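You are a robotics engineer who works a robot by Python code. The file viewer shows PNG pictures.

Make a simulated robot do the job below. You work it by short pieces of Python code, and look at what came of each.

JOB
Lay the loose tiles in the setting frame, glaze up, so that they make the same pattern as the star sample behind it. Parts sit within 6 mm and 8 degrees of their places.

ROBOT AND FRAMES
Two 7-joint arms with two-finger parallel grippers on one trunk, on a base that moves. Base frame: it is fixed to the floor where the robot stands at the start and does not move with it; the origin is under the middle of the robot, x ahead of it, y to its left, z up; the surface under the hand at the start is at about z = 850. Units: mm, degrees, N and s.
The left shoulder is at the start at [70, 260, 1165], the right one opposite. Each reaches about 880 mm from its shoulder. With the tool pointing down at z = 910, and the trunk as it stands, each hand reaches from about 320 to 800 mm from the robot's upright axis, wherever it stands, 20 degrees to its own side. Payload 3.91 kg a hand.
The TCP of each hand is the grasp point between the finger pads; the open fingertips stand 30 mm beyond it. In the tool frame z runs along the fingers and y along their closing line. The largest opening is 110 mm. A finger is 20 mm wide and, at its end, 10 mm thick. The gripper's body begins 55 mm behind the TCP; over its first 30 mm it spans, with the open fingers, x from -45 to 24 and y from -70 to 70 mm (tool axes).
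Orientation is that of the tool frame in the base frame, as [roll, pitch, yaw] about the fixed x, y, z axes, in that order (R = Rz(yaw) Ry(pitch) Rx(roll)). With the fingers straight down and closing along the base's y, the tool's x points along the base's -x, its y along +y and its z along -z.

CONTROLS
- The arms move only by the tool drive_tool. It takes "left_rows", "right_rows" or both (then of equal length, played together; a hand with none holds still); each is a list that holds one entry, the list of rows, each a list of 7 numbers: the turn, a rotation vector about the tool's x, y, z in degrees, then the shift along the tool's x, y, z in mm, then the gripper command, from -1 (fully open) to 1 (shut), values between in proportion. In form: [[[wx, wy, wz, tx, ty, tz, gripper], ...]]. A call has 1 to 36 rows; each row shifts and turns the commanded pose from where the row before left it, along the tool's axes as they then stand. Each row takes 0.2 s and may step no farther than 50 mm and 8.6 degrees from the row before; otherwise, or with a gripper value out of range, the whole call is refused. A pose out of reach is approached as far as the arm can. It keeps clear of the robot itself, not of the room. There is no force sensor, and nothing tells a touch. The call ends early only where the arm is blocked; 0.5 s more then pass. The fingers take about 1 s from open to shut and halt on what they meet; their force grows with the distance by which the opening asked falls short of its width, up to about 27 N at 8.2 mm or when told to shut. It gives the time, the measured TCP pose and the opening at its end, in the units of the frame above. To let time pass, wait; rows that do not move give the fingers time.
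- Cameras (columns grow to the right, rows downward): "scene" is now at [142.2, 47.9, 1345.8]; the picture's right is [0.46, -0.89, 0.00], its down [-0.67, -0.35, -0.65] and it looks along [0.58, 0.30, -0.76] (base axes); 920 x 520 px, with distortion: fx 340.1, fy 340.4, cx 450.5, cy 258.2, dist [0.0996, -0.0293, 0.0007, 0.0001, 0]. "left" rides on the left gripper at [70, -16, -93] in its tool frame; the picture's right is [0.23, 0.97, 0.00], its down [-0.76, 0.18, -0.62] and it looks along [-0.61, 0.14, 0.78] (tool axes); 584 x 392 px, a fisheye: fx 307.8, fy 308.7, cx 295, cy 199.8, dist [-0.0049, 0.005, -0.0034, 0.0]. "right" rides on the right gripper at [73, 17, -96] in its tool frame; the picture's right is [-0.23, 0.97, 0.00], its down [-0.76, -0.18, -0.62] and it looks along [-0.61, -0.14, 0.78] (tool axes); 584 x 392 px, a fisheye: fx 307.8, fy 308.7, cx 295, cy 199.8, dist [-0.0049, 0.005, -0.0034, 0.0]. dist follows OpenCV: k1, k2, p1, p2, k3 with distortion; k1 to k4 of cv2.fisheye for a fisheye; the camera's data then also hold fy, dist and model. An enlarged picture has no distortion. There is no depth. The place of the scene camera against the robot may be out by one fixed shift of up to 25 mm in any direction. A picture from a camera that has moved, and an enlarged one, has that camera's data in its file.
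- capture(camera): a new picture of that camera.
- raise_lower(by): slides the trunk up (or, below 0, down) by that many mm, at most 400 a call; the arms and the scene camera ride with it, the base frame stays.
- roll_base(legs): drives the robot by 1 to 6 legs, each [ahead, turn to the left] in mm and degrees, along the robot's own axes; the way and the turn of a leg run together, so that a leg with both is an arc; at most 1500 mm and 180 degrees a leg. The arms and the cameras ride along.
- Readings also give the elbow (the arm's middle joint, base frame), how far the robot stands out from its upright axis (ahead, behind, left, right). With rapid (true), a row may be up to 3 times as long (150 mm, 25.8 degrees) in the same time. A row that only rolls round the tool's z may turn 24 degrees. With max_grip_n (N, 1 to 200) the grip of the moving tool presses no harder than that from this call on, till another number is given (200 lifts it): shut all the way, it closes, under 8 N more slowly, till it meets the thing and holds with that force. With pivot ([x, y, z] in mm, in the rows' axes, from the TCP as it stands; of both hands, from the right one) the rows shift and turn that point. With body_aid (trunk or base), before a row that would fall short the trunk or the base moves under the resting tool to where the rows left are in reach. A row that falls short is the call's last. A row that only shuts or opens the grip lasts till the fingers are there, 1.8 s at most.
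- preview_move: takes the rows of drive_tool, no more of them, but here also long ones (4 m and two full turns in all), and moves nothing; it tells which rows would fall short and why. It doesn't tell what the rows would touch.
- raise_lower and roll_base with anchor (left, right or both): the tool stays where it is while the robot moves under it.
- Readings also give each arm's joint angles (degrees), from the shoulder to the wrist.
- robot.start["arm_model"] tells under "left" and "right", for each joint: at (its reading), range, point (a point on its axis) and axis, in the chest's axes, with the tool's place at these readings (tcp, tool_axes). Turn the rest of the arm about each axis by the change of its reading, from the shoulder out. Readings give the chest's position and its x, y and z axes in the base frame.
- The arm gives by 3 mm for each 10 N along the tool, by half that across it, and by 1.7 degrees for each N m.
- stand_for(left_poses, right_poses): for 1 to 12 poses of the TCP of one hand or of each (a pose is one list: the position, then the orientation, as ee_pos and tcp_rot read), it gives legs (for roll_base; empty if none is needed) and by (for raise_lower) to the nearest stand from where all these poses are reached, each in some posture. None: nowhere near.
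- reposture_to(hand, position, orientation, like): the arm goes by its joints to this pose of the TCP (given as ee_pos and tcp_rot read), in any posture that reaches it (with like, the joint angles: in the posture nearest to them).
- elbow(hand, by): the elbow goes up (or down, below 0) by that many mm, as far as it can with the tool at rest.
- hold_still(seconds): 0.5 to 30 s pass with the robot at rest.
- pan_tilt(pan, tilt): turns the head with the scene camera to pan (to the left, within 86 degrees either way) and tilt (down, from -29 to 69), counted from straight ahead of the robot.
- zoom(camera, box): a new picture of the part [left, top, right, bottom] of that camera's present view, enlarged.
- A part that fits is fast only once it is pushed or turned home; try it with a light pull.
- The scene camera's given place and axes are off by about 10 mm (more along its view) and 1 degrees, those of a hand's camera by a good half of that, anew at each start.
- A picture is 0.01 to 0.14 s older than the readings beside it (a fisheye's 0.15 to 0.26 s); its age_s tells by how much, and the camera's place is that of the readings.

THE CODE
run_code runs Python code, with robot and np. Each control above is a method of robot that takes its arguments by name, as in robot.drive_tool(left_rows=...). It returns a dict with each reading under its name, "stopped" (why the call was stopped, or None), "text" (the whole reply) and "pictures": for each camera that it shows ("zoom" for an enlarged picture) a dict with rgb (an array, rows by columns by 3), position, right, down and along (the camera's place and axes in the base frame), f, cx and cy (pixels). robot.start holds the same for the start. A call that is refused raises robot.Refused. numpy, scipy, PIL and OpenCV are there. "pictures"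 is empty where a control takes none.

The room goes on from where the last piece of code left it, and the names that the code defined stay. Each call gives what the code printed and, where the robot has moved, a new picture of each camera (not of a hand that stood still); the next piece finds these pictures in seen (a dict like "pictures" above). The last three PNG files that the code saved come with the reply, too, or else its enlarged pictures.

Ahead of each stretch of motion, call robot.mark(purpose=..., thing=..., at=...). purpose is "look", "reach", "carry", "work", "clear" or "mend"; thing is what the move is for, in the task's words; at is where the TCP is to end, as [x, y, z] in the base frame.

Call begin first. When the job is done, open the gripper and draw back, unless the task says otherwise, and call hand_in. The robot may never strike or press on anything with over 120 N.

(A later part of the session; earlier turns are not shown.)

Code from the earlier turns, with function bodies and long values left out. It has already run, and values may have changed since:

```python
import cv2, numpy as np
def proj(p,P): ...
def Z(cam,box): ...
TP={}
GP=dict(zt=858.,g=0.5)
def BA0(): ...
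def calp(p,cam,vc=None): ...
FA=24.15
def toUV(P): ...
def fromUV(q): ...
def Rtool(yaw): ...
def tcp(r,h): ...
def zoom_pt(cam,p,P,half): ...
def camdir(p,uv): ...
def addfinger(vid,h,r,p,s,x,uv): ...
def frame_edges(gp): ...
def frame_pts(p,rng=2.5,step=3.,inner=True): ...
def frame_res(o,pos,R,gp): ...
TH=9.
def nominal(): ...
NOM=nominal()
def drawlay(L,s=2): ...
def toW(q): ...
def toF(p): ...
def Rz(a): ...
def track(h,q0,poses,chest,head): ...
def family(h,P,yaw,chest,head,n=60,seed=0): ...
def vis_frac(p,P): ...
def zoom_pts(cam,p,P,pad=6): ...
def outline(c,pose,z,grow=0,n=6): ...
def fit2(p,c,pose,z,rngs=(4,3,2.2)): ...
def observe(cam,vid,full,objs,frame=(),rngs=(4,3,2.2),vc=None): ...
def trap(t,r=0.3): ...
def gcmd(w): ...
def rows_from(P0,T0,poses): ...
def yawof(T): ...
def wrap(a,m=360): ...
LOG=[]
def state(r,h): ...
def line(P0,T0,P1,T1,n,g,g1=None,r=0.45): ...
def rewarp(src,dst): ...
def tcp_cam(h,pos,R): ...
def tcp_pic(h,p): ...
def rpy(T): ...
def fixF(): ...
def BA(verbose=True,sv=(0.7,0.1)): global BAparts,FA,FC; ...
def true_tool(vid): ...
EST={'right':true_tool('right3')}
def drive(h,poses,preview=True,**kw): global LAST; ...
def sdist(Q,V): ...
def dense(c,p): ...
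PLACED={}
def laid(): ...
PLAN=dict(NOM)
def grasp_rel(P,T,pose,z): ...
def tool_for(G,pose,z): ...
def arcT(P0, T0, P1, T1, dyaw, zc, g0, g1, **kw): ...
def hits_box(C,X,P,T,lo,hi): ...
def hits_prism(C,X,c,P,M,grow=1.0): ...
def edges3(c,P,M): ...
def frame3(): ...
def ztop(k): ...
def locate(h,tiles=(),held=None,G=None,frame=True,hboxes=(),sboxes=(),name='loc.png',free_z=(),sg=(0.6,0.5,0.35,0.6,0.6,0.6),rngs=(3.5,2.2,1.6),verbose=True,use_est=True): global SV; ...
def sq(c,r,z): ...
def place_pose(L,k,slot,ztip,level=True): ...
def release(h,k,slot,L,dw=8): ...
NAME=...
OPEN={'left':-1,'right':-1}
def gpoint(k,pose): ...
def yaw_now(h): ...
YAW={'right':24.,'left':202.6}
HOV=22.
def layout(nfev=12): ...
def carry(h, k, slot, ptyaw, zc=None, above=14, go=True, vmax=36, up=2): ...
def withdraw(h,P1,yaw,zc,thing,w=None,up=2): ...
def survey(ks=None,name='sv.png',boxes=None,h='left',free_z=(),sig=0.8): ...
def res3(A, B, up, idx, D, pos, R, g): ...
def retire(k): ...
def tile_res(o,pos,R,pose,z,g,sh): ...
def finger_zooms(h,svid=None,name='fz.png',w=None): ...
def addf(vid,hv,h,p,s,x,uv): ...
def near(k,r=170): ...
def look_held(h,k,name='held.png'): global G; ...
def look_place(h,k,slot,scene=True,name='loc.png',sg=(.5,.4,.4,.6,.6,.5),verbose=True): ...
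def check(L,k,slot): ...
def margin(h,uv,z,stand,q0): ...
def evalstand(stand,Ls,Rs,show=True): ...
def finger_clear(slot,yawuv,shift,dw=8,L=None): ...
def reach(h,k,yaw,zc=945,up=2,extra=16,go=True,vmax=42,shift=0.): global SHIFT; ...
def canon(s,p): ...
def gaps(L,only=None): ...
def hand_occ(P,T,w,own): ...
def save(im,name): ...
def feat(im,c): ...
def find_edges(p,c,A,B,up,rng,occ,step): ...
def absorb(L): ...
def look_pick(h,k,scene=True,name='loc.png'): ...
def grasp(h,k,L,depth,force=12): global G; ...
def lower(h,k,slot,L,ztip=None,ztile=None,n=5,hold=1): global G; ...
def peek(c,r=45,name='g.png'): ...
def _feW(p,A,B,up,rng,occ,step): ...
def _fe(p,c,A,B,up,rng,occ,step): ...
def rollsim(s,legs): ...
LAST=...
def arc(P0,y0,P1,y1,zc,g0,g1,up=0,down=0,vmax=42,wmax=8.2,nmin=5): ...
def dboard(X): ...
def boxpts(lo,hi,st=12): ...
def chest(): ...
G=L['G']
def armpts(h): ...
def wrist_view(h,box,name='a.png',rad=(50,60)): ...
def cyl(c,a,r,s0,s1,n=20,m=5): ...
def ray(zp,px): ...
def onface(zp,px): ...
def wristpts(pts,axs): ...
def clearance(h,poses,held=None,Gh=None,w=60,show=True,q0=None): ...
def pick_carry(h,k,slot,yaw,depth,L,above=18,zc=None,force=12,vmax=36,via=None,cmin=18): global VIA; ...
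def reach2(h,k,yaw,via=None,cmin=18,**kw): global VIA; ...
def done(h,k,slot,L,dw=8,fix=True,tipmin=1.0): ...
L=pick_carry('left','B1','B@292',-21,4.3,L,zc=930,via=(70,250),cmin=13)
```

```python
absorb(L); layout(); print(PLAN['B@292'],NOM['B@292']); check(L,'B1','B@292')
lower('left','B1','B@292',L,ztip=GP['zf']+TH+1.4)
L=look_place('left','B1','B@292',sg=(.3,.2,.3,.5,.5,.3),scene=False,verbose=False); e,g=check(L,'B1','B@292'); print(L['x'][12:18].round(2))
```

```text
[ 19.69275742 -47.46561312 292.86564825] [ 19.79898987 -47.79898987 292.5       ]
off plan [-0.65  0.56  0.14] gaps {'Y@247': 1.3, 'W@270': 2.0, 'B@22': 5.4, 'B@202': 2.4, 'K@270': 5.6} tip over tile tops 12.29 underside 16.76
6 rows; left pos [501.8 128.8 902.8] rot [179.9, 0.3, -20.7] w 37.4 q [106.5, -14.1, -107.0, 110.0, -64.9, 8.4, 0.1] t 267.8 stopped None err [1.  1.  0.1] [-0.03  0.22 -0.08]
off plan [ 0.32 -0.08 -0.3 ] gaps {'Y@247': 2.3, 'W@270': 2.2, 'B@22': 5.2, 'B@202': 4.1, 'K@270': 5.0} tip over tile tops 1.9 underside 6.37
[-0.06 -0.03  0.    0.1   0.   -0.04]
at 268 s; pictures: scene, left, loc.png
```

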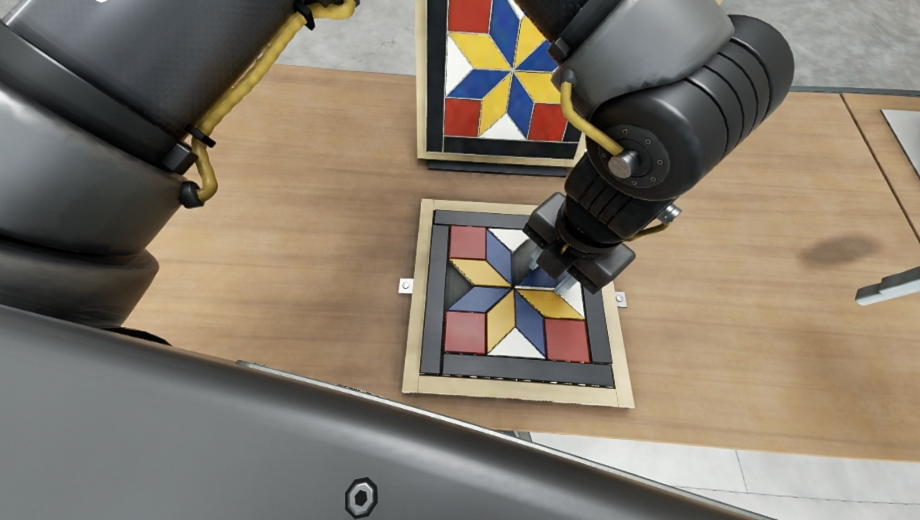

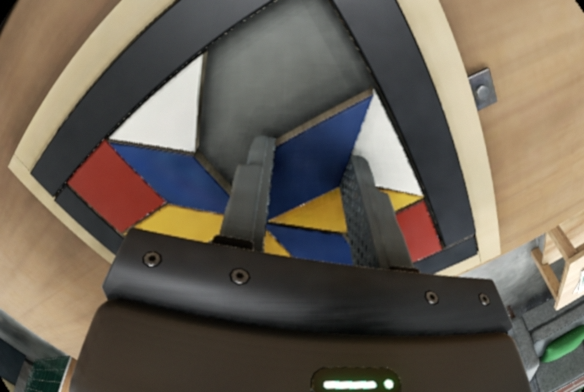

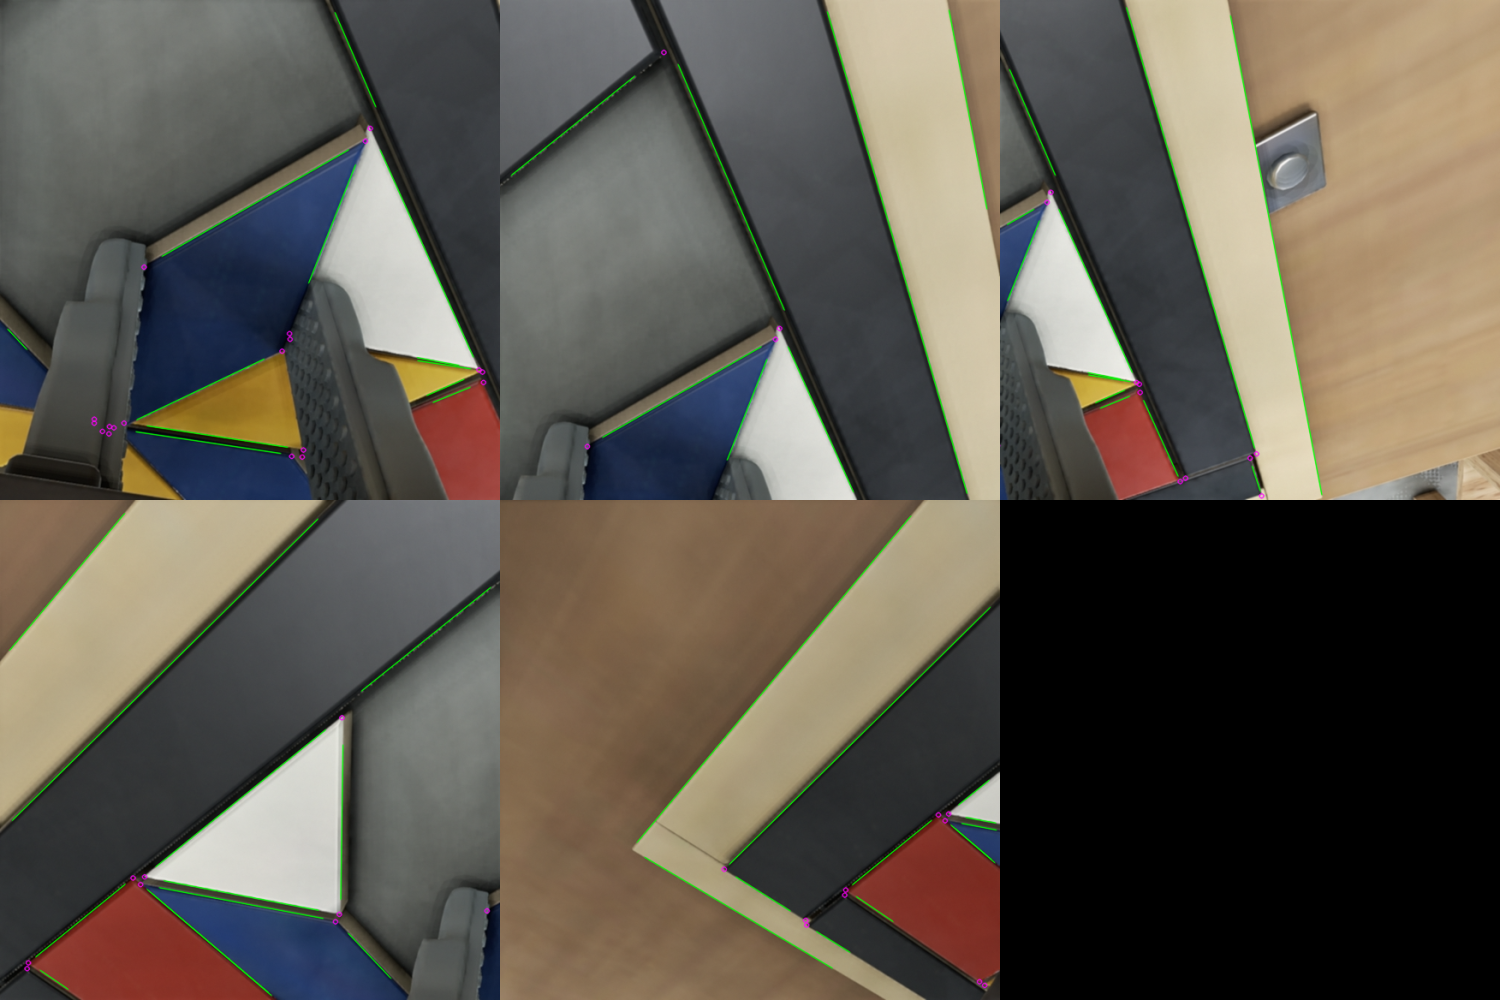

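```python
done('left','B1','B@292',L,fix=False,tipmin=1.3)
Pp,Tp=tcp_pic('right',robot.capture(camera='right')['pictures']['right']); P,T=tcp(LAST,'right'); print(P,Pp.round(1),EST['right'][0].round(1),rpy(T),rpy(Tp))
EST['right']=((P+Pp+EST['right'][0])/3,T)
PL=np.r_[fromUV(np.array([150.,430.])),960]; yl=yaw_now('left')
pl=arcT(*EST['left'],PL,Rtool(yl+30),30,960,OPEN['left'],-1,up=2,down=0)
VIA=(270,-380)
pr=reach('right','Y4',TP['Y4'][2]+22.5-180,zc=945,up=0,go=False); VIA=None
print(len(pl),len(pr)); clearance('left',pl,w=110); clearance('right',pr,w=60)
n=max(len(pl),len(pr)); pl2=pl+[pl[-1]]*(n-len(pl)); pr2=[(EST['right'][0],EST['right'][1],OPEN['right'])]*(n-len(pr))+pr
RL=rows_from(*EST['left'],pl2); RR=rows_from(*EST['right'],pr2)
print(robot.preview_move(left_rows=[RL],right_rows=[RR])['text'][:400])
print([round(float(np.linalg.norm(a[0]-b[0]))) for a,b in zip(pl2,pr2)])
```

```text
1 rows; left pos [502.  129.1 902.3] rot [180.0, 0.3, -20.7] w 45.5 q [106.5, -14.1, -107.0, 109.9, -64.9, 8.4, 0.0] t 269.1 stopped None err [ 0.7  1.3 -0.9] [-0.04  0.02  0.26]
[ 619.2 -239.1  956.7] [ 616.9 -239.7  957.2] [ 618.  -239.1  957.2] [-179.8    0.3  -10.3] [-179.83    0.31  -10.26]
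19 18
clearance to the board {'fingers': (124, 8), 'body': (152, 8), 'camera': (110, 10), 'j5': (246, 10), 'j6': (214, 9), 'j7': (181, 10), 'forearm': (227, 0)} joint margin 1 q end [ 123.   68. -120.  130.  -83.   10.  -35.]
clearance to the board {'fingers': (58, 17), 'body': (32, 15), 'camera': (109, 17), 'j5': (44, 16), 'j6': (36, 17), 'j7': (47, 17), 'forearm': (83, 16)} joint margin 2 q end [  99.   -0. -126.   42.  -72.   33.   14.]
every row is in reach
[389, 386, 384, 387, 399, 422, 451, 480, 508, 532, 553, 570, 582, 595, 613, 633, 650, 657, 658]
at 269 s; pictures: scene, left
```

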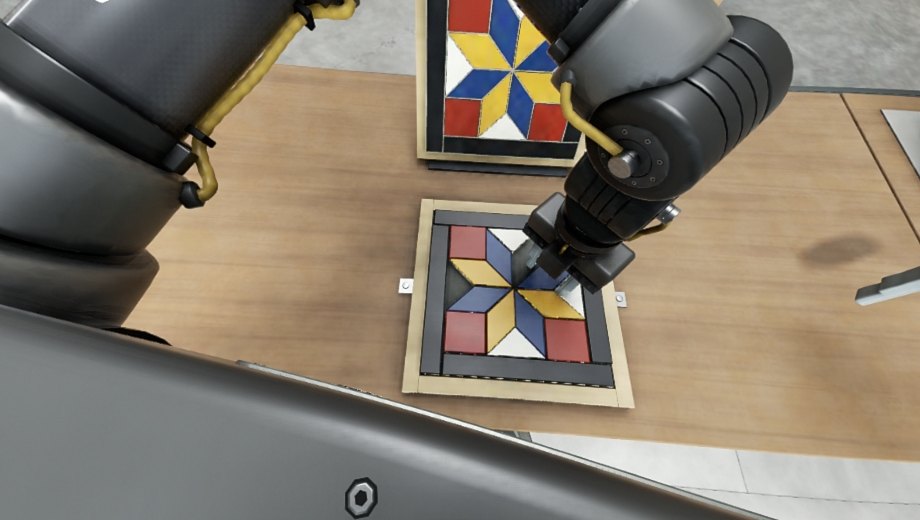

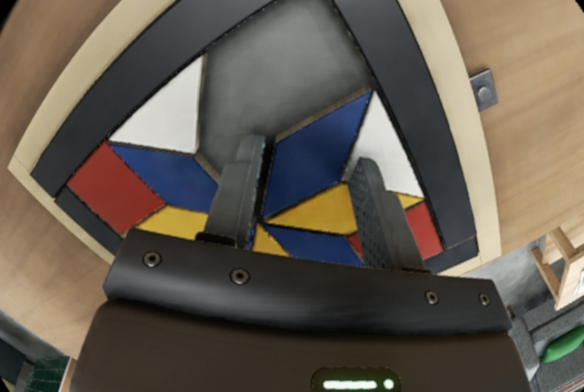

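```python
PL=np.r_[fromUV(np.array([215.,450.])),955]
pl=arcT(*EST['left'],PL,Rtool(yl+45),45,955,OPEN['left'],-1,up=2,down=0)
VIA=(90,250); pl=arcT(*EST['left'],PL,Rtool(yl+45),45,955,OPEN['left'],-1,up=2,down=0); VIA=None
pl=[(Q,U,OPEN['left'] if i<2 else gg) for i,(Q,U,gg) in enumerate(pl)]
assert clearance('left',pl,w=110)>40
n=max(len(pl),len(pr)); pl2=pl+[pl[-1]]*(n-len(pl)); pr2=[(EST['right'][0],EST['right'][1],OPEN['right'])]*(n-len(pr))+pr
RL=rows_from(*EST['left'],pl2); RR=rows_from(*EST['right'],pr2)
pv=robot.preview_move(left_rows=[RL],right_rows=[RR])['text']; assert 'every row is in reach' in pv,pv
robot.mark(purpose='reach',thing=NAME['Y'],at=[float(x) for x in pr[-1][0]-[0,0,HOV+4]])
r=robot.drive_tool(left_rows=[RL],right_rows=[RR]); LAST=r; print(state(r,'left')); print(state(r,'right'))
LOG.append(dict(h='right',frm=EST['right'],to=pr[-1],got=tcp(r,'right'),r={k:v for k,v in r.items() if k!='pictures'}))
EST['left']=pl[-1][:2]; YAW['left']=yl+45; OPEN['left']=-1
EST['right']=pr[-1][:2]; YAW['right']=TP['Y4'][2]+22.5-180; OPEN['right']=pr[-1][2]; SHIFT=0.
assert not r['stopped']
L=look_pick('right','Y4')
```

```text
clearance to the board {'fingers': (126, 8), 'body': (153, 13), 'camera': (104, 10), 'j5': (234, 12), 'j6': (206, 10), 'j7': (171, 11), 'forearm': (227, 0)} joint margin 2 q end [ 120.   64. -121.  112.  -82.   10.  -33.]
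left pos [472.6 663.7 954.3] rot [-179.9, 0.0, 24.0] w 109.7 q [121.7, 64.4, -123.8, 113.2, -80.4, 10.2, -32.9] t 274.4 stopped None
right pos [845.9 113.9 909.9] rot [-180.0, 0.1, -46.9] w 53.7 q [98.8, 0.0, -124.5, 41.5, -72.5, 31.5, 13.3] t 274.4 stopped None
tool [843.24 115.61 909.61] [179.93   0.25 -46.95] vs est [-1.3   1.8  -1.86] [0.14 0.22 0.16] sd [0.32 0.32 0.29 0.09 0.09 0.09]
{'Y4': ([-0.24, -0.33, 0.07, 0.09], 0.32), 'R3': ([0.13, 0.0, -0.0, -0.05], 0.3)}
edges [('r', 'Y4', 4, 0.22), ('r', 'R3', 4, 0.1)]
z: fit 909.6 reading 909.9 picture 911.8 joints 909.4
at 274 s; pictures: scene, right, left, loc.png
```

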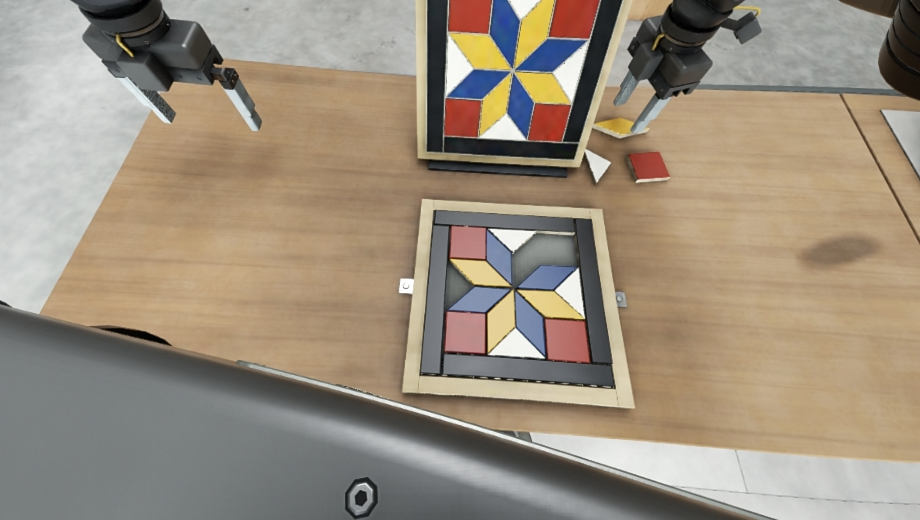

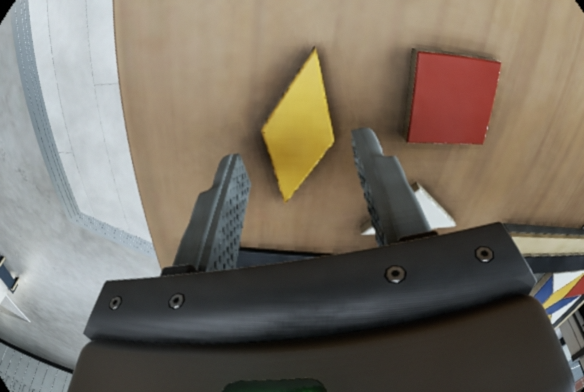

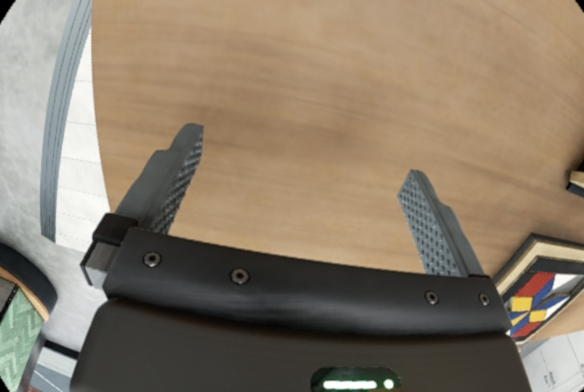

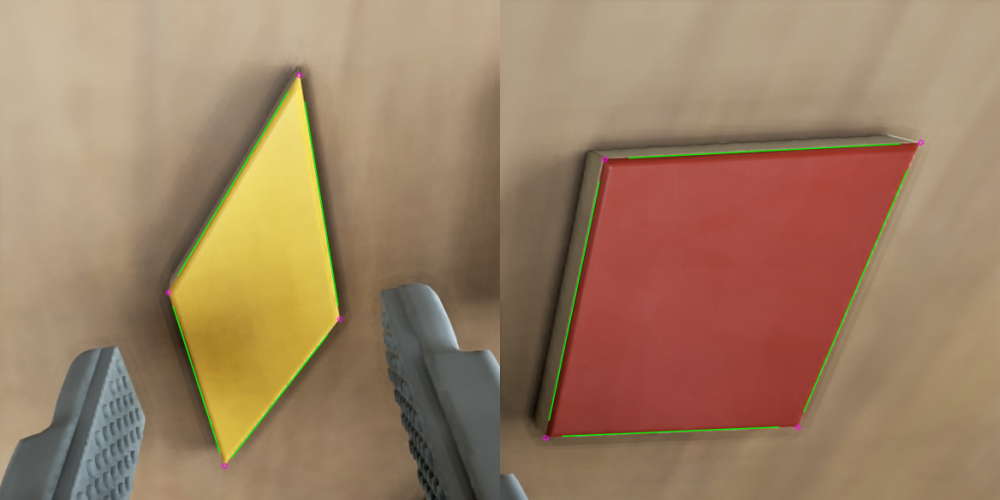

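```python
def handview(h,L,box):
    zp=Z(h,box); v=L['views'][0][1]; zp.update({k:v[k] for k in('position','right','down','along')}); return zp
zb=handview('right',L,[440,170,584,330]); im=zb['rgb'].copy()
def W3d(u,v,z): return np.r_[fromUV(np.array([u,v],float)),z]
for z in range(865,1000,10):
    uv=proj(zb,W3d(222+(z-865)*0.5745,-117,z)[None])[0]
    if np.abs(uv).max()<3000: cv2.circle(im,tuple(np.round(uv).astype(int)),3,(255,0,255),-1); cv2.putText(im,str(z),tuple(np.round(uv+[0,-8]).astype(int)),0,0.35,(0,255,0),1)
save(im,'a.png'); print(toUV(zb['position']),zb['position'][2],im.shape)
```

```text
[ 337.37714247 -277.72289114] 1012.2523497935188 (584, 584, 3)
at 274 s; pictures: a.png
```

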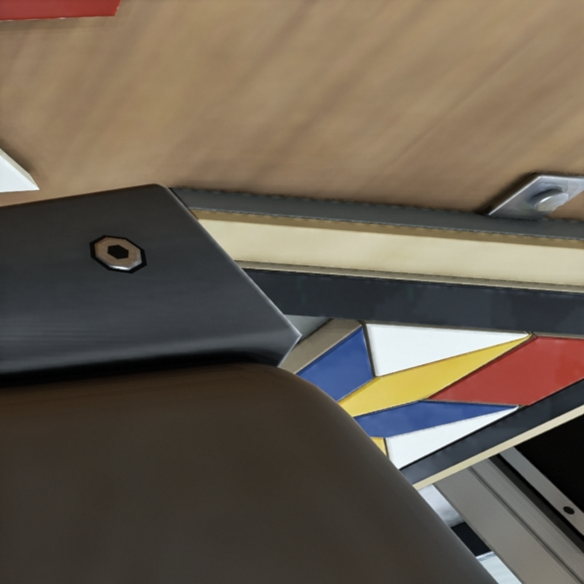

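```python
Gsave=G; P1=np.r_[TP['Y4'][:2],GP['zt']+25.4]; T1=Rtool(TP['Y4'][2]+22.5-180); G=grasp_rel(P1,T1,TP['Y4'],GP['zt']); E0=EST['right']; EST['right']=(P1,T1)
for VIA in((120,-260),(90,-240)):
    poses=carry('right','Y4','Y@337',24,zc=930,above=18,go=False); print(VIA,len(poses)); c_=clearance('right',poses,'Y4',G,w=38)
VIA=None; EST['right']=E0; G=Gsave
assert c_>=25
L=pick_carry('right','Y4','Y@337',24,4.5,L,zc=930,via=(90,-240),cmin=24)
```

```text
(120, -260) 20
clearance to the board {'fingers': (57, 7), 'body': (30, 6), 'camera': (104, 11), 'tile': (34, 2), 'j5': (33, 0), 'j6': (33, 0), 'j7': (47, 1), 'forearm': (73, 0)} joint margin 11 q end [ 107.    2. -107.  123.  -68.    5.   19.]
(90, -240) 20
clearance to the board {'fingers': (52, 7), 'body': (24, 6), 'camera': (109, 11), 'tile': (34, 2), 'j5': (33, 0), 'j6': (33, 0), 'j7': (47, 1), 'forearm': (73, 0)} joint margin 11 q end [ 106.    2. -107.  123.  -68.    5.   19.]
Traceback (most recent call last):
  File "code123", line 5, in <module>
    assert c_>=25
           ^^^^^^
AssertionError
at 274 s; pictures: none, as the robot has not moved
```

```python
L=pick_carry('right','Y4','Y@337',24,4.5,L,zc=930,via=(115,-265),cmin=24)
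```

```text
8 rows; right pos [846.1 112.4 885.9] rot [180.0, -0.3, -47.4] w 37.5 q [96.4, -0.3, -125.0, 40.3, -71.0, 30.1, 13.7] t 277.2 stopped None err [ 1.8 -1.1  0.9] [-0.22 -0.2  -0.36]
width 37.5 expected 37.6 joints z 885.9
held d [-0.88  0.35 -0.63  0.04 -0.24  0.08] depth 5.13 edges 4
clearance to the board {'fingers': (60, 7), 'body': (32, 6), 'camera': (106, 11), 'tile': (33, 0), 'j5': (34, 0), 'j6': (33, 0), 'j7': (47, 0), 'forearm': (74, 0)} joint margin 11 q end [ 106.    1. -107.  123.  -68.    5.   19.]
20 rows; right pos [516.  165.3 914.6] rot [179.6, -0.2, 23.7] w 37.5 q [106.1, 1.7, -105.8, 123.4, -69.0, 5.1, 19.5] t 281.3 stopped None err [ 1.7 -1.   0.5] [-0.35 -0.11 -0.27]
tool [514.33 165.   914.19] [179.62  -0.29  23.71] vs est [ 0.06 -1.28  0.06] [-0.3  -0.19 -0.26] sd [0.1  0.11 0.1  0.05 0.06 0.04]
scene d [-0.07  0.13  0.55  0.02 -0.01 -0.02]
held d [-0.57 -0.22  1.18  0.22  0.16 -0.  ] sd [0.13 0.06 0.26 0.48 0.39 0.09] uv [ 46.51 -20.39] ang -203.01 bottom above floor 16.87 tilt [-0.22  0.13] depth 3.95
{'K4': ([-0.04, 0.09, 0.07, -0.02], 0.23), 'R4': ([0.15, 0.51, -0.02, -0.0], 0.13), 'K2': ([-0.03, 0.12, 0.05, -0.16], 0.13), 'K3': ([0.01, -0.04, -0.02, 0.0], 0.15), 'B4': ([-0.02, -0.09, -0.12, 0.05], 0.13), 'Y2': ([-0.27, -0.43, 0.1, 0.07], 0.2), 'B3': ([0.09, -0.11, -0.06, 0.03], 0.17), 'Y3': ([0.02, -0.14, -0.09, 0.04], 0.14), 'R2': ([0.06, -0.09, -0.08, 0.03], 0.12), 'W4': ([0.01, -0.04, 0.01, 0.01], 0.17), 'W2': ([0.08, 0.16, 0.09, -0.03], 0.22), 'K1': ([0.33, 0.15, -0.3, -0.02], 0.15), 'Y1': ([0.06, 0.37, 0.02, 0.02], 0.14), 'R1': ([-0.24, -0.19, 0.15, 0.19], 0.09), 'W1': ([-0.16, 0.19, 0.04, 0.03], 0.15), 'B2': ([-0.18, -0.37, 0.04, 0.08], 0.11), 'B1': ([0.23, -0.91, 0.72, -0.03], 0.2)}
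edges [('r', 'B4', 1, 0.17), ('r', 'Y2', 2, 0.39), ('r', 'B3', 1, 0.06), ('r', 'Y3', 1, 0.5), ('r', 'K1', 1, 0.12), ('r', 'Y1', 3, 0.63), ('r', 'R1', 2, 0.04), ('r', 'W1', 3, 0.41), ('r', 'B2', 2, 0.17), ('r', 'B1', 1, 0.08), ('r', 'Y4', 4, 0.16), ('r', 'K1', 2, 1.27), ('r', 'R1', 2, 0.11), ('r', 'W1', 3, 0.33), ('r', 'B2', 2, 0.13), ('r', 'Y4', 2, 0.13), ('r', 'F', 1, 0.1), ('r', 'K4', 2, 0.12), ('r', 'W2', 2, 0.22), ('r', 'K1', 2, 1.41), ('r', 'B1', 2, 0.07), ('r', 'F', 1, 0.5), ('r', 'K2', 2, 0.08), ('r', 'K1', 2, 0.95), ('r', 'Y1', 2, 0.12), ('r', 'R1', 4, 0.37), ('r', 'W1', 2, 0.1), ('r', 'B2', 2, 0.06), ('r', 'F', 2, 0.32), ('r', 'K2', 2, 0.11), ('r', 'K1', 2, 0.22), ('r', 'Y1', 2, 0.11), ('r', 'R1', 4, 0.37), ('r', 'B2', 1, 0.05), ('r', 'F', 1, 0.35), ('s', 'K2', 2, 0.27), ('s', 'K3', 1, 0.02), ('s', 'B3', 1, 0.14), ('s', 'Y3', 2, 0.17), ('s', 'R2', 4, 0.38), ('s', 'W4', 2, 0.16), ('s', 'F', 2, 0.46), ('s', 'K2', 1, 0.8), ('s', 'K1', 1, 0.4), ('s', 'Y1', 1, 0.05), ('s', 'R1', 4, 0.49), ('s', 'B2', 1, 0.33), ('s', 'F', 2, 0.23), ('s', 'K4', 1, 0.04), ('s', 'R4', 4, 0.58), ('s', 'K3', 2, 0.07), ('s', 'B4', 3, 0.14), ('s', 'Y3', 2, 0.13), ('s', 'W4', 3, 0.3), ('s', 'F', 2, 0.48), ('s', 'K4', 2, 0.13), ('s', 'B1', 1, 0.12), ('s', 'Y4', 2, 0.36), ('s', 'F', 1, 0.35)]
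off plan [-1.01 -1.12 -0.25] gaps {'B@22': 3.4, 'B@292': 0.9, 'W@0': 3.6, 'Y@67': 5.0, 'Y@247': 5.4, 'K@0': 5.4} tip over tile tops 12.93 underside 16.87
at 281 s; pictures: scene, right, loc.png
```

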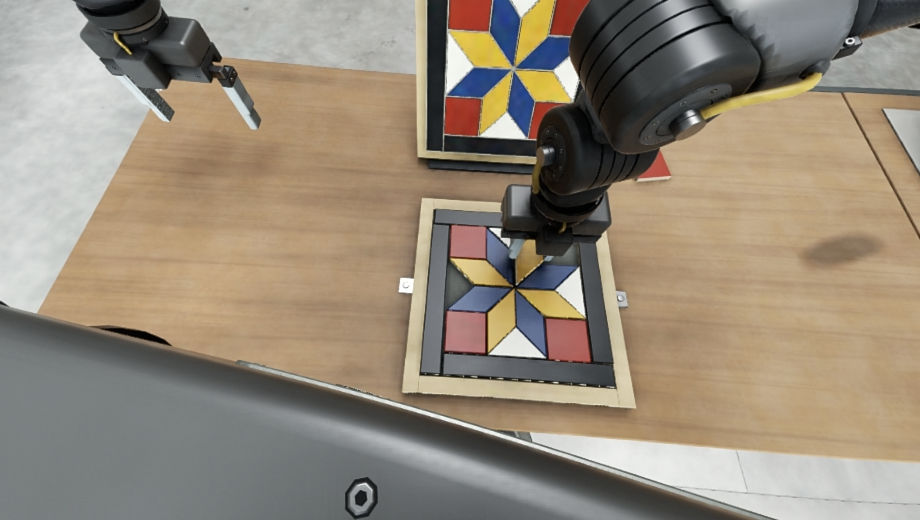

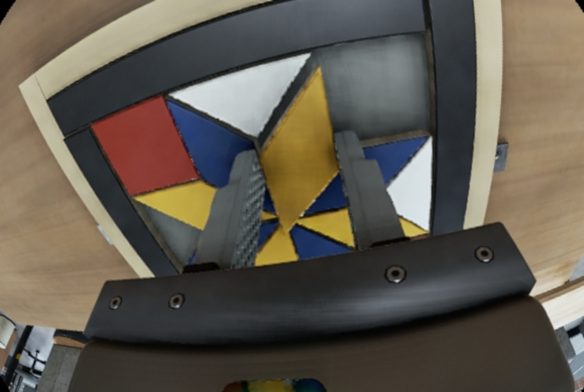

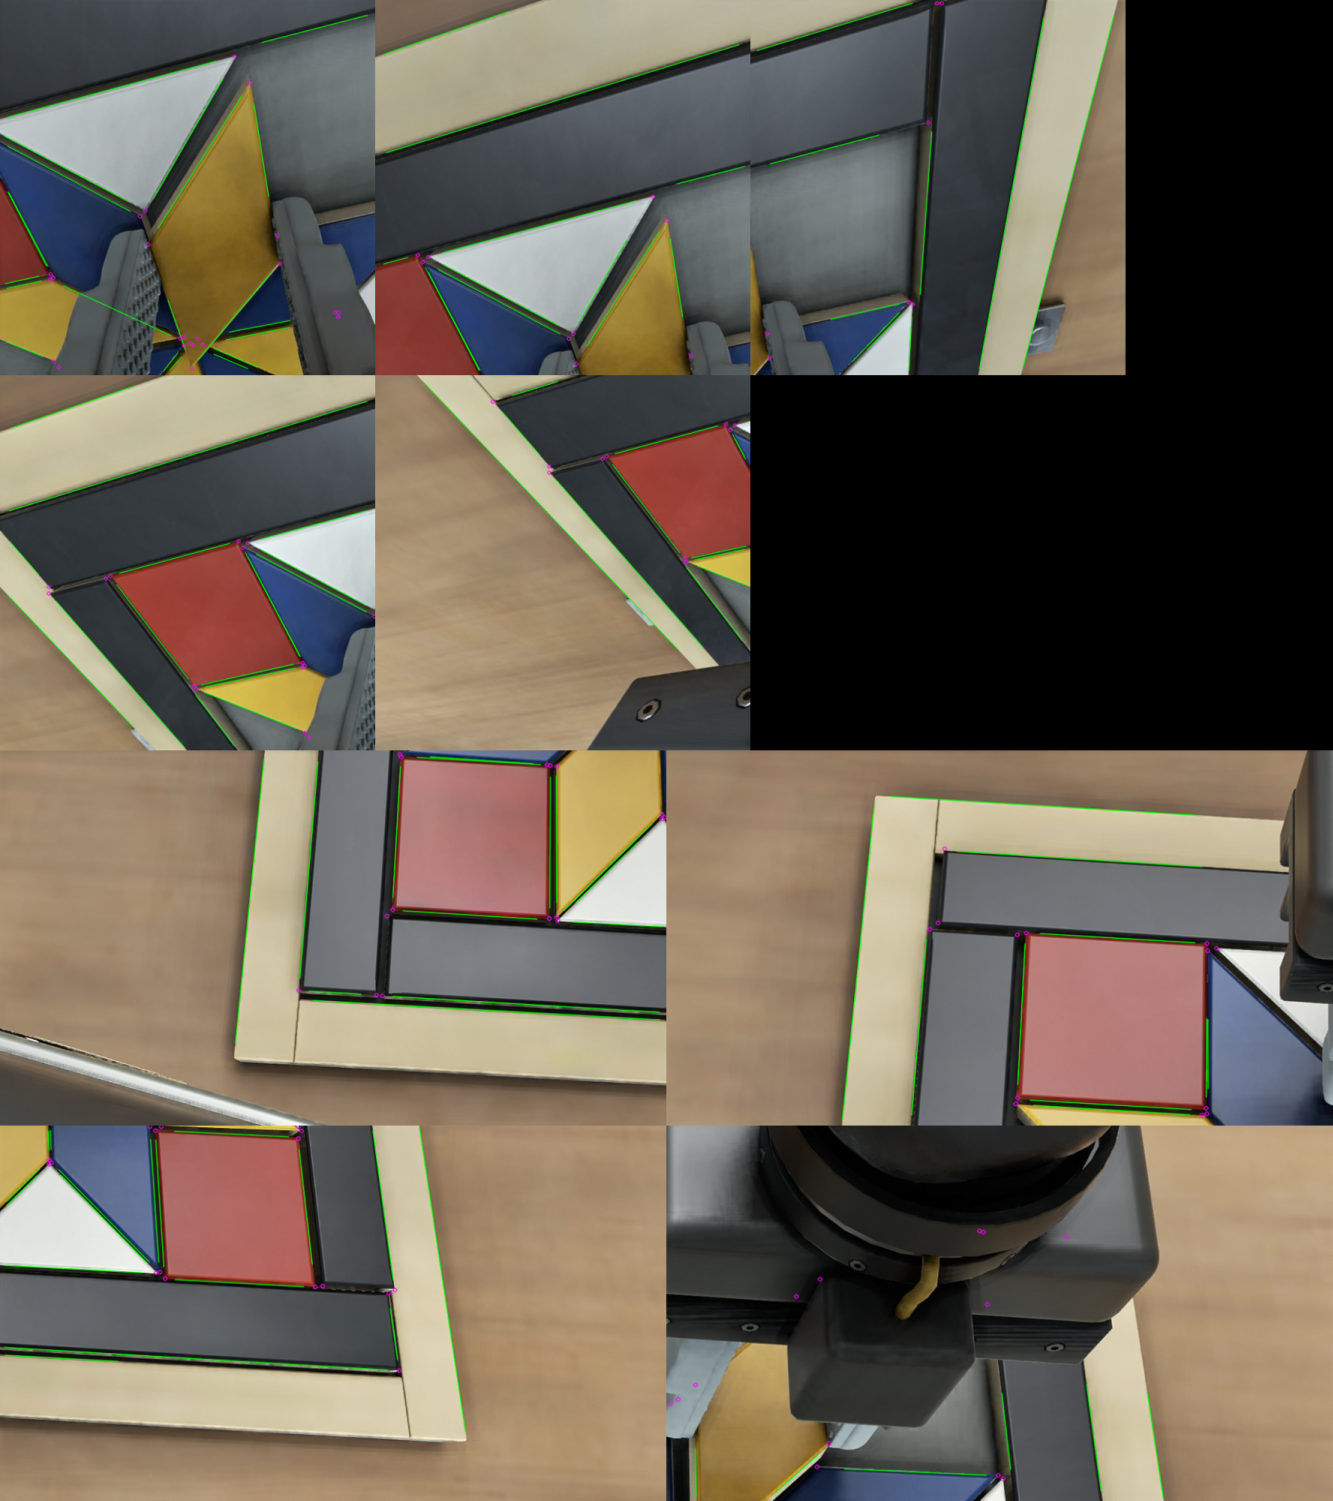

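```python
def look_place(h,k,slot,scene=True,name='loc.png',sg=(.5,.4,.4,.6,.6,.5),verbose=True,skip=()):
    P,T=EST[h]; z0=GP['zf']+TH
    def W(x0,x1,y0,y1): return np.array([np.r_[(P+T@[x,y,0])[:2],z0] for x in(x0,x1) for y in(y0,y1)])
    hb=[W(-45,45,-45,45),W(25,100,-40,40),W(-30,70,35,120),W(-30,70,-120,-35),W(-60,40,110,230),W(-60,40,-230,-110)]
    hb=[b for b in hb if np.abs(toUV(b.mean(0))).max()<160]
    sb=[sq((-100,110),55,865),sq((100,100),55,865),sq((-100,-100),55,865),sq((100,-100),55,865)] if scene else []
    return locate(h,tiles=[j for j in PLACED.values() if j not in skip],held=k,G=G,hboxes=hb,sboxes=sb,name=name,sg=sg,verbose=verbose)
G=L['G']; L=look_place('right','Y4','Y@337',name=None,verbose=False,skip=('K1',)); print(L['x'][12:18].round(2),L['P'].round(2))
absorb(L); layout(); print(PLAN['Y@337'],NOM['Y@337']); check(L,'Y4','Y@337')
lower('right','Y4','Y@337',L,ztip=GP['zf']+TH+1.4)
L=look_place('right','Y4','Y@337',sg=(.3,.2,.3,.5,.5,.3),scene=False,verbose=False,skip=('K1',)); e,g=check(L,'Y4','Y@337'); print(L['x'][12:18].round(2))
```

```text
[-0.2  -0.02  0.63  0.19 -0.38  0.08] [514.34 164.95 914.26]
[ 47.21339239 -19.40390772 337.57998073] [ 47.79898987 -19.79898987 337.5       ]
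off plan [-0.91 -1.01 -0.75] gaps {'B@22': 3.3, 'B@292': 0.8, 'W@0': 3.7, 'Y@67': 4.9, 'Y@247': 5.3, 'K@0': 5.5} tip over tile tops 12.99 underside 16.3
6 rows; right pos [514.7 167.6 902. ] rot [-179.8, -0.3, 24.4] w 37.5 q [104.5, 1.5, -106.7, 122.7, -68.6, 3.3, 18.1] t 282.6 stopped None err [-0.2  1.4 -0.7] [0.41 0.03 0.03]
off plan [ 0.12  0.94 -0.04] gaps {'B@22': 2.1, 'B@292': 3.1, 'W@0': 1.8, 'Y@67': 3.6, 'Y@247': 6.9, 'K@0': 4.3} tip over tile tops 1.01 underside 4.45
[-0.01  0.05 -0.13  0.03 -0.36 -0.06]
at 283 s; pictures: scene, right, loc.png
```

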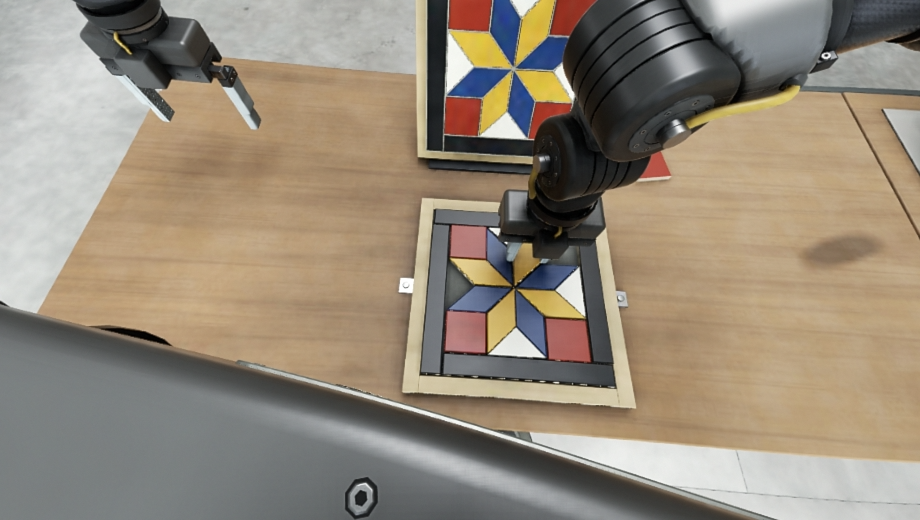

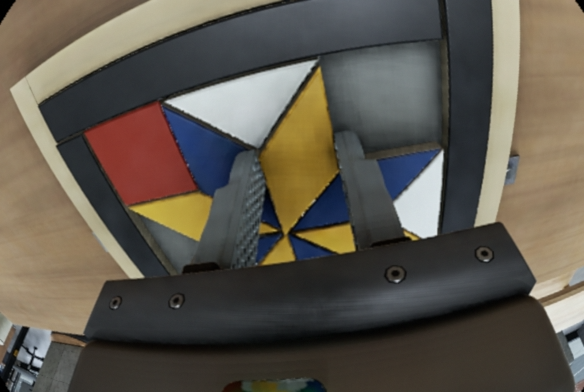

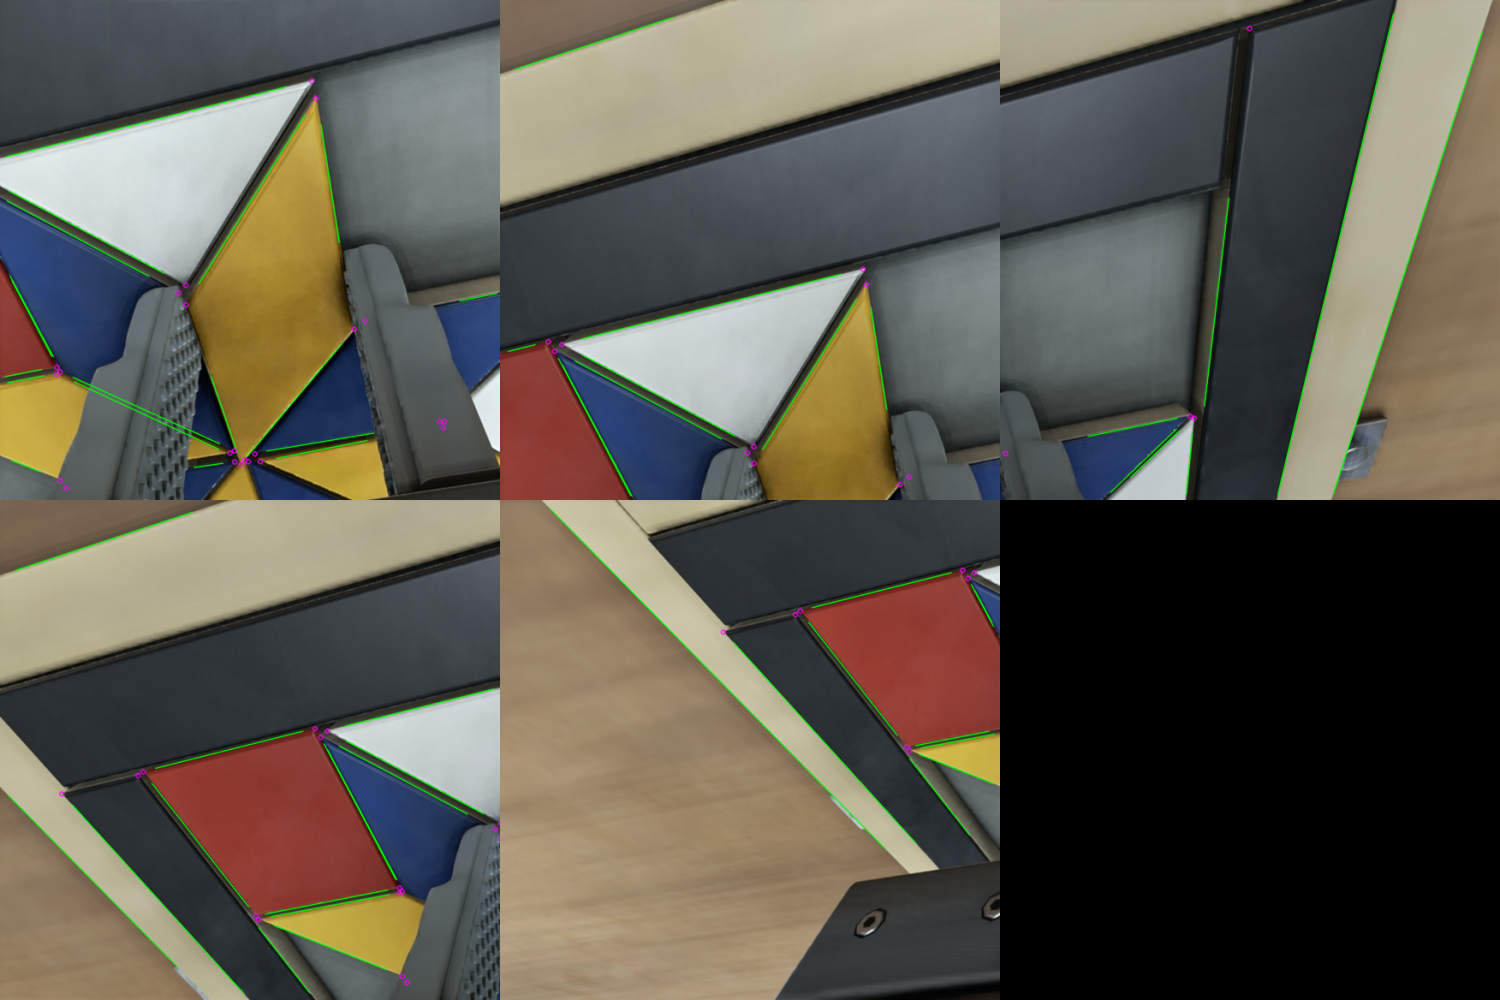

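```python
done('right','Y4','Y@337',L,fix=False,tipmin=1.3)
reach2('right','R3',TP['R3'][2],via=(90,-240),zc=932,extra=14,cmin=24)
L=look_pick('right','R3')
```

```text
2 rows; right pos [515.6 165.1 904.3] rot [-179.8, -0.2, 24.4] w 50.7 q [104.6, 1.6, -106.6, 122.8, -68.6, 3.5, 18.1] t 284.0 stopped None err [ 1.1 -1.9  1.4] [0.07 0.17 0.13]
clearance to the board {'fingers': (64, 11), 'body': (45, 13), 'camera': (87, 8), 'j5': (143, 14), 'j6': (108, 14), 'j7': (92, 14), 'forearm': (179, 14)} joint margin 14 q end [ 106.   19. -121.   81.  -67.   19.  -48.]
15 rows; right pos [781.2  48.9 913. ] rot [179.9, 0.0, 32.8] w 68.6 q [105.0, 18.8, -119.3, 80.4, -68.2, 18.0, -48.8] t 287.2 stopped None err [1.3 1.7 1.5] [-0.08 -0.05  0.08]
tool [779.47  47.75 911.83] [179.91   0.11  32.84] vs est [-0.45  0.59  0.36] [-0.14  0.04  0.12] sd [0.36 0.32 0.28 0.09 0.1  0.09]
{'R3': ([0.33, 0.02, 0.05, 0.0], 0.33), 'W3': ([0.16, 0.28, -0.03, 0.01], 0.32)}
edges [('r', 'R3', 4, 0.06), ('r', 'W3', 3, 0.2)]
z: fit 911.8 reading 913.0 picture 912.4 joints 912.5
at 287 s; pictures: scene, right, loc.png
```

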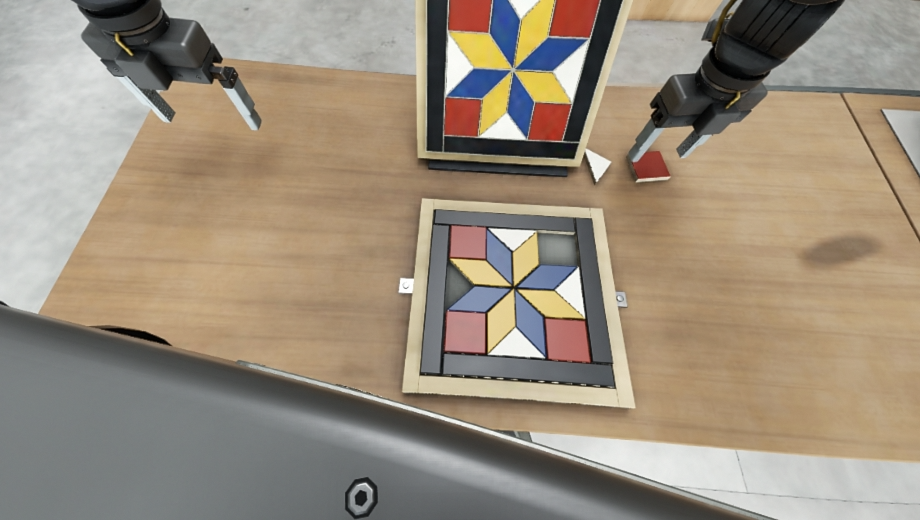

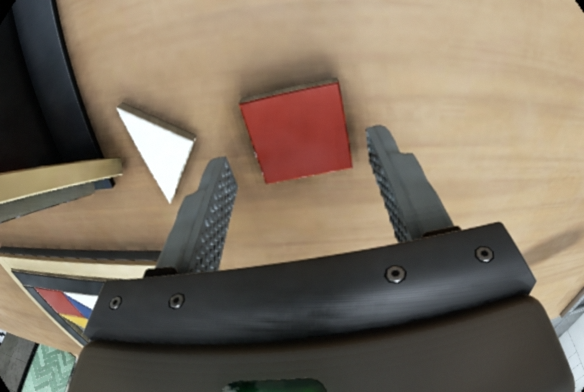

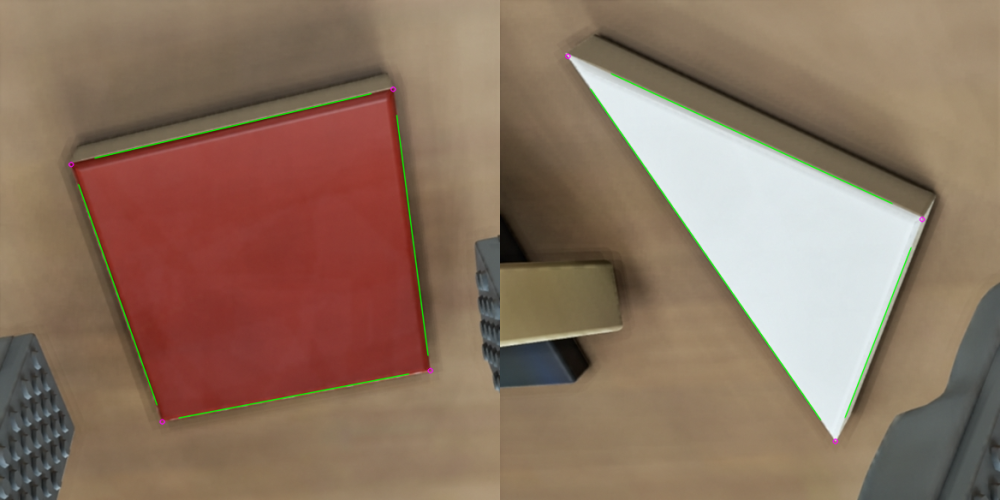

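```python
zb=handview('right',L,[0,110,140,250]); save(cv2.resize(zb['rgb'],None,fx=1.5,fy=1.5),'a.png'); print(toUV(zb['position']),zb['position'][2],zb['rgb'].shape)
pf=robot.capture(camera='scene')['pictures']['scene']
S=locate('right',tiles=list(PLACED.values())+['W3'],sboxes=[sq((a,b),80,870) for a in(70,-70) for b in(70,-70)]+[outline('W',TP['W3'],GP['zt'],18)],name=None,verbose=False)
q=calp(pf,'scene',S['x'][6:12]); zs=Z('scene',[510,70,670,190]); zs.update({k:q[k] for k in('position','right','down','along')}); save(zs['rgb'],'b.png')
```

```text
[ 320.09665723 -239.88381406] 1014.6627213365623 (584, 584, 3)
at 287 s; pictures: a.png, b.png
```

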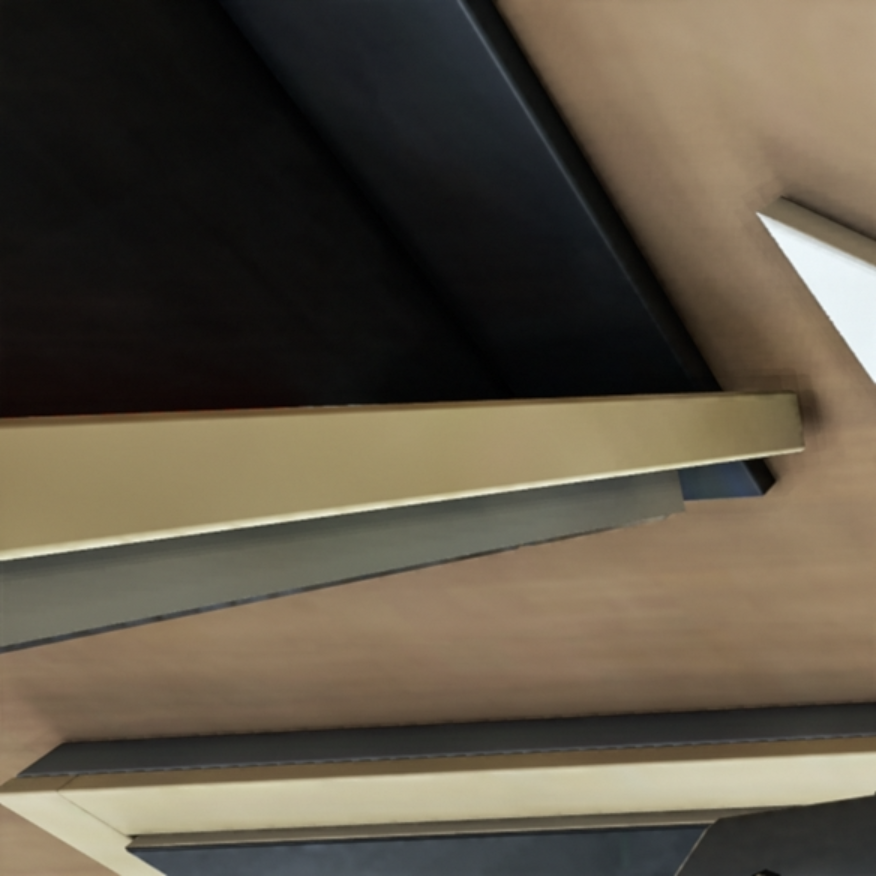

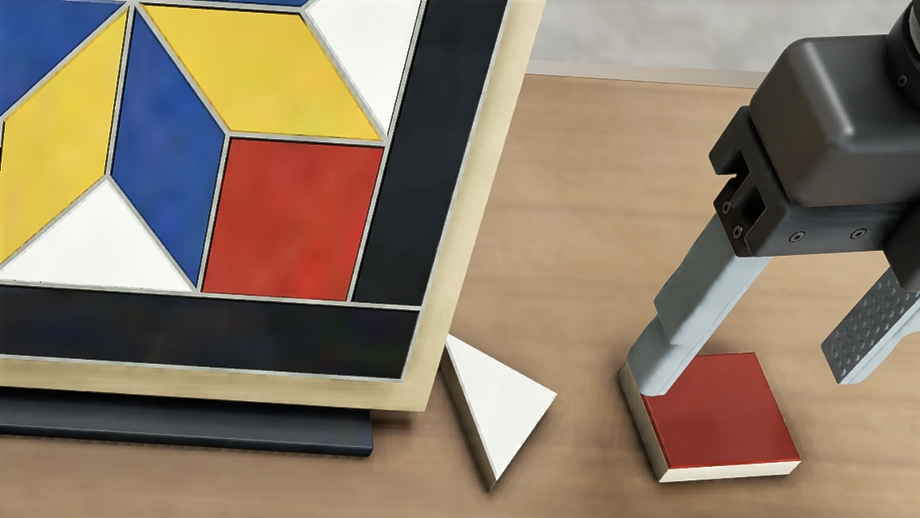

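```python
def uvz(X): return np.r_[toUV(X),X[2]].round(1)
def tri(a,pa,b,pb):
    A=[];B=[]
    for zp,px in((a,pa),(b,pb)):
        d=ray(zp,px)[0]; M=np.eye(3)-np.outer(d,d); A.append(M); B.append(M@zp['position'])
    X=np.linalg.lstsq(np.vstack(A),np.concatenate(B),rcond=None)[0]; return X,np.linalg.norm(np.vstack(A)@X-np.concatenate(B))
def line3(a,pa,b,pb):
    n=np.cross(*ray(b,pb)); out=[]
    for d in ray(a,pa): out.append(a['position']+d*((b['position']-a['position'])@n)/(d@n))
    return np.array(out)
h_=lambda p: (np.array(p,float)+0.5)/1.5-0.5
X,e=tri(zb,h_((803,450)),zs,(424,410)); print('board corner',uvz(X),e)
X,e=tri(zb,h_((683,511)),zs,(404,380)); print('panel corner',uvz(X),e)
EB=line3(zb,h_([(803,450),(2,559)]),zs,[(424,410),(547,1)]); print('board edge',[uvz(x) for x in EB])
EP=line3(zb,h_([(683,511),(2,651)]),zs,[(404,380),(510,1)]); print('panel edge',[uvz(x) for x in EP])
for E in(EB,EP):
    a,b=uvz(E[0]),uvz(E[1]); print('lean',np.degrees(np.arctan2(b[0]-a[0],b[2]-a[2])).round(1),'u at z=940',(a[0]+(940-a[2])*(b[0]-a[0])/(b[2]-a[2])).round(1))
print(toUV(gpoint('W3',TP['W3'])),TP['W3'][2]-FA)
# hand outline over the picture
im=zs['rgb'].copy(); P,T=L['P'],L['T']
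for lo,hi,col in(([-24,-70,-85],[24,70,-55],(255,0,255)),([-24,-55,-85],[24,55,-55],(0,255,0))):
    C=np.array([[x,y,z] for x in(lo[0],hi[0]) for y in(lo[1],hi[1]) for z in(lo[2],hi[2])]); uv=proj(zs,P+C@T.T)
    for i in range(8):
        for j in range(i):
            if (C[i]!=C[j]).sum()==1: cv2.line(im,tuple(np.round(uv[i]).astype(int)),tuple(np.round(uv[j]).astype(int)),col,1,cv2.LINE_AA)
save(im,'b.png')
```

```text
board corner [ 229.8 -118.1  862. ] 0.17845228082495457
panel corner [ 228.8 -103.8  879.4] 0.24614267245569812
board edge [array([ 230.1, -118.3,  862.4]), array([ 279.2, -118.9,  954.7])]
panel edge [array([ 229.2, -104. ,  879.8]), array([ 267.3, -103.6,  952.8])]
lean 28.0 u at z=940 271.4
lean 27.6 u at z=940 260.6
[ 241.22455756 -155.96415472] 280.94128215833393
at 287 s; pictures: b.png
```

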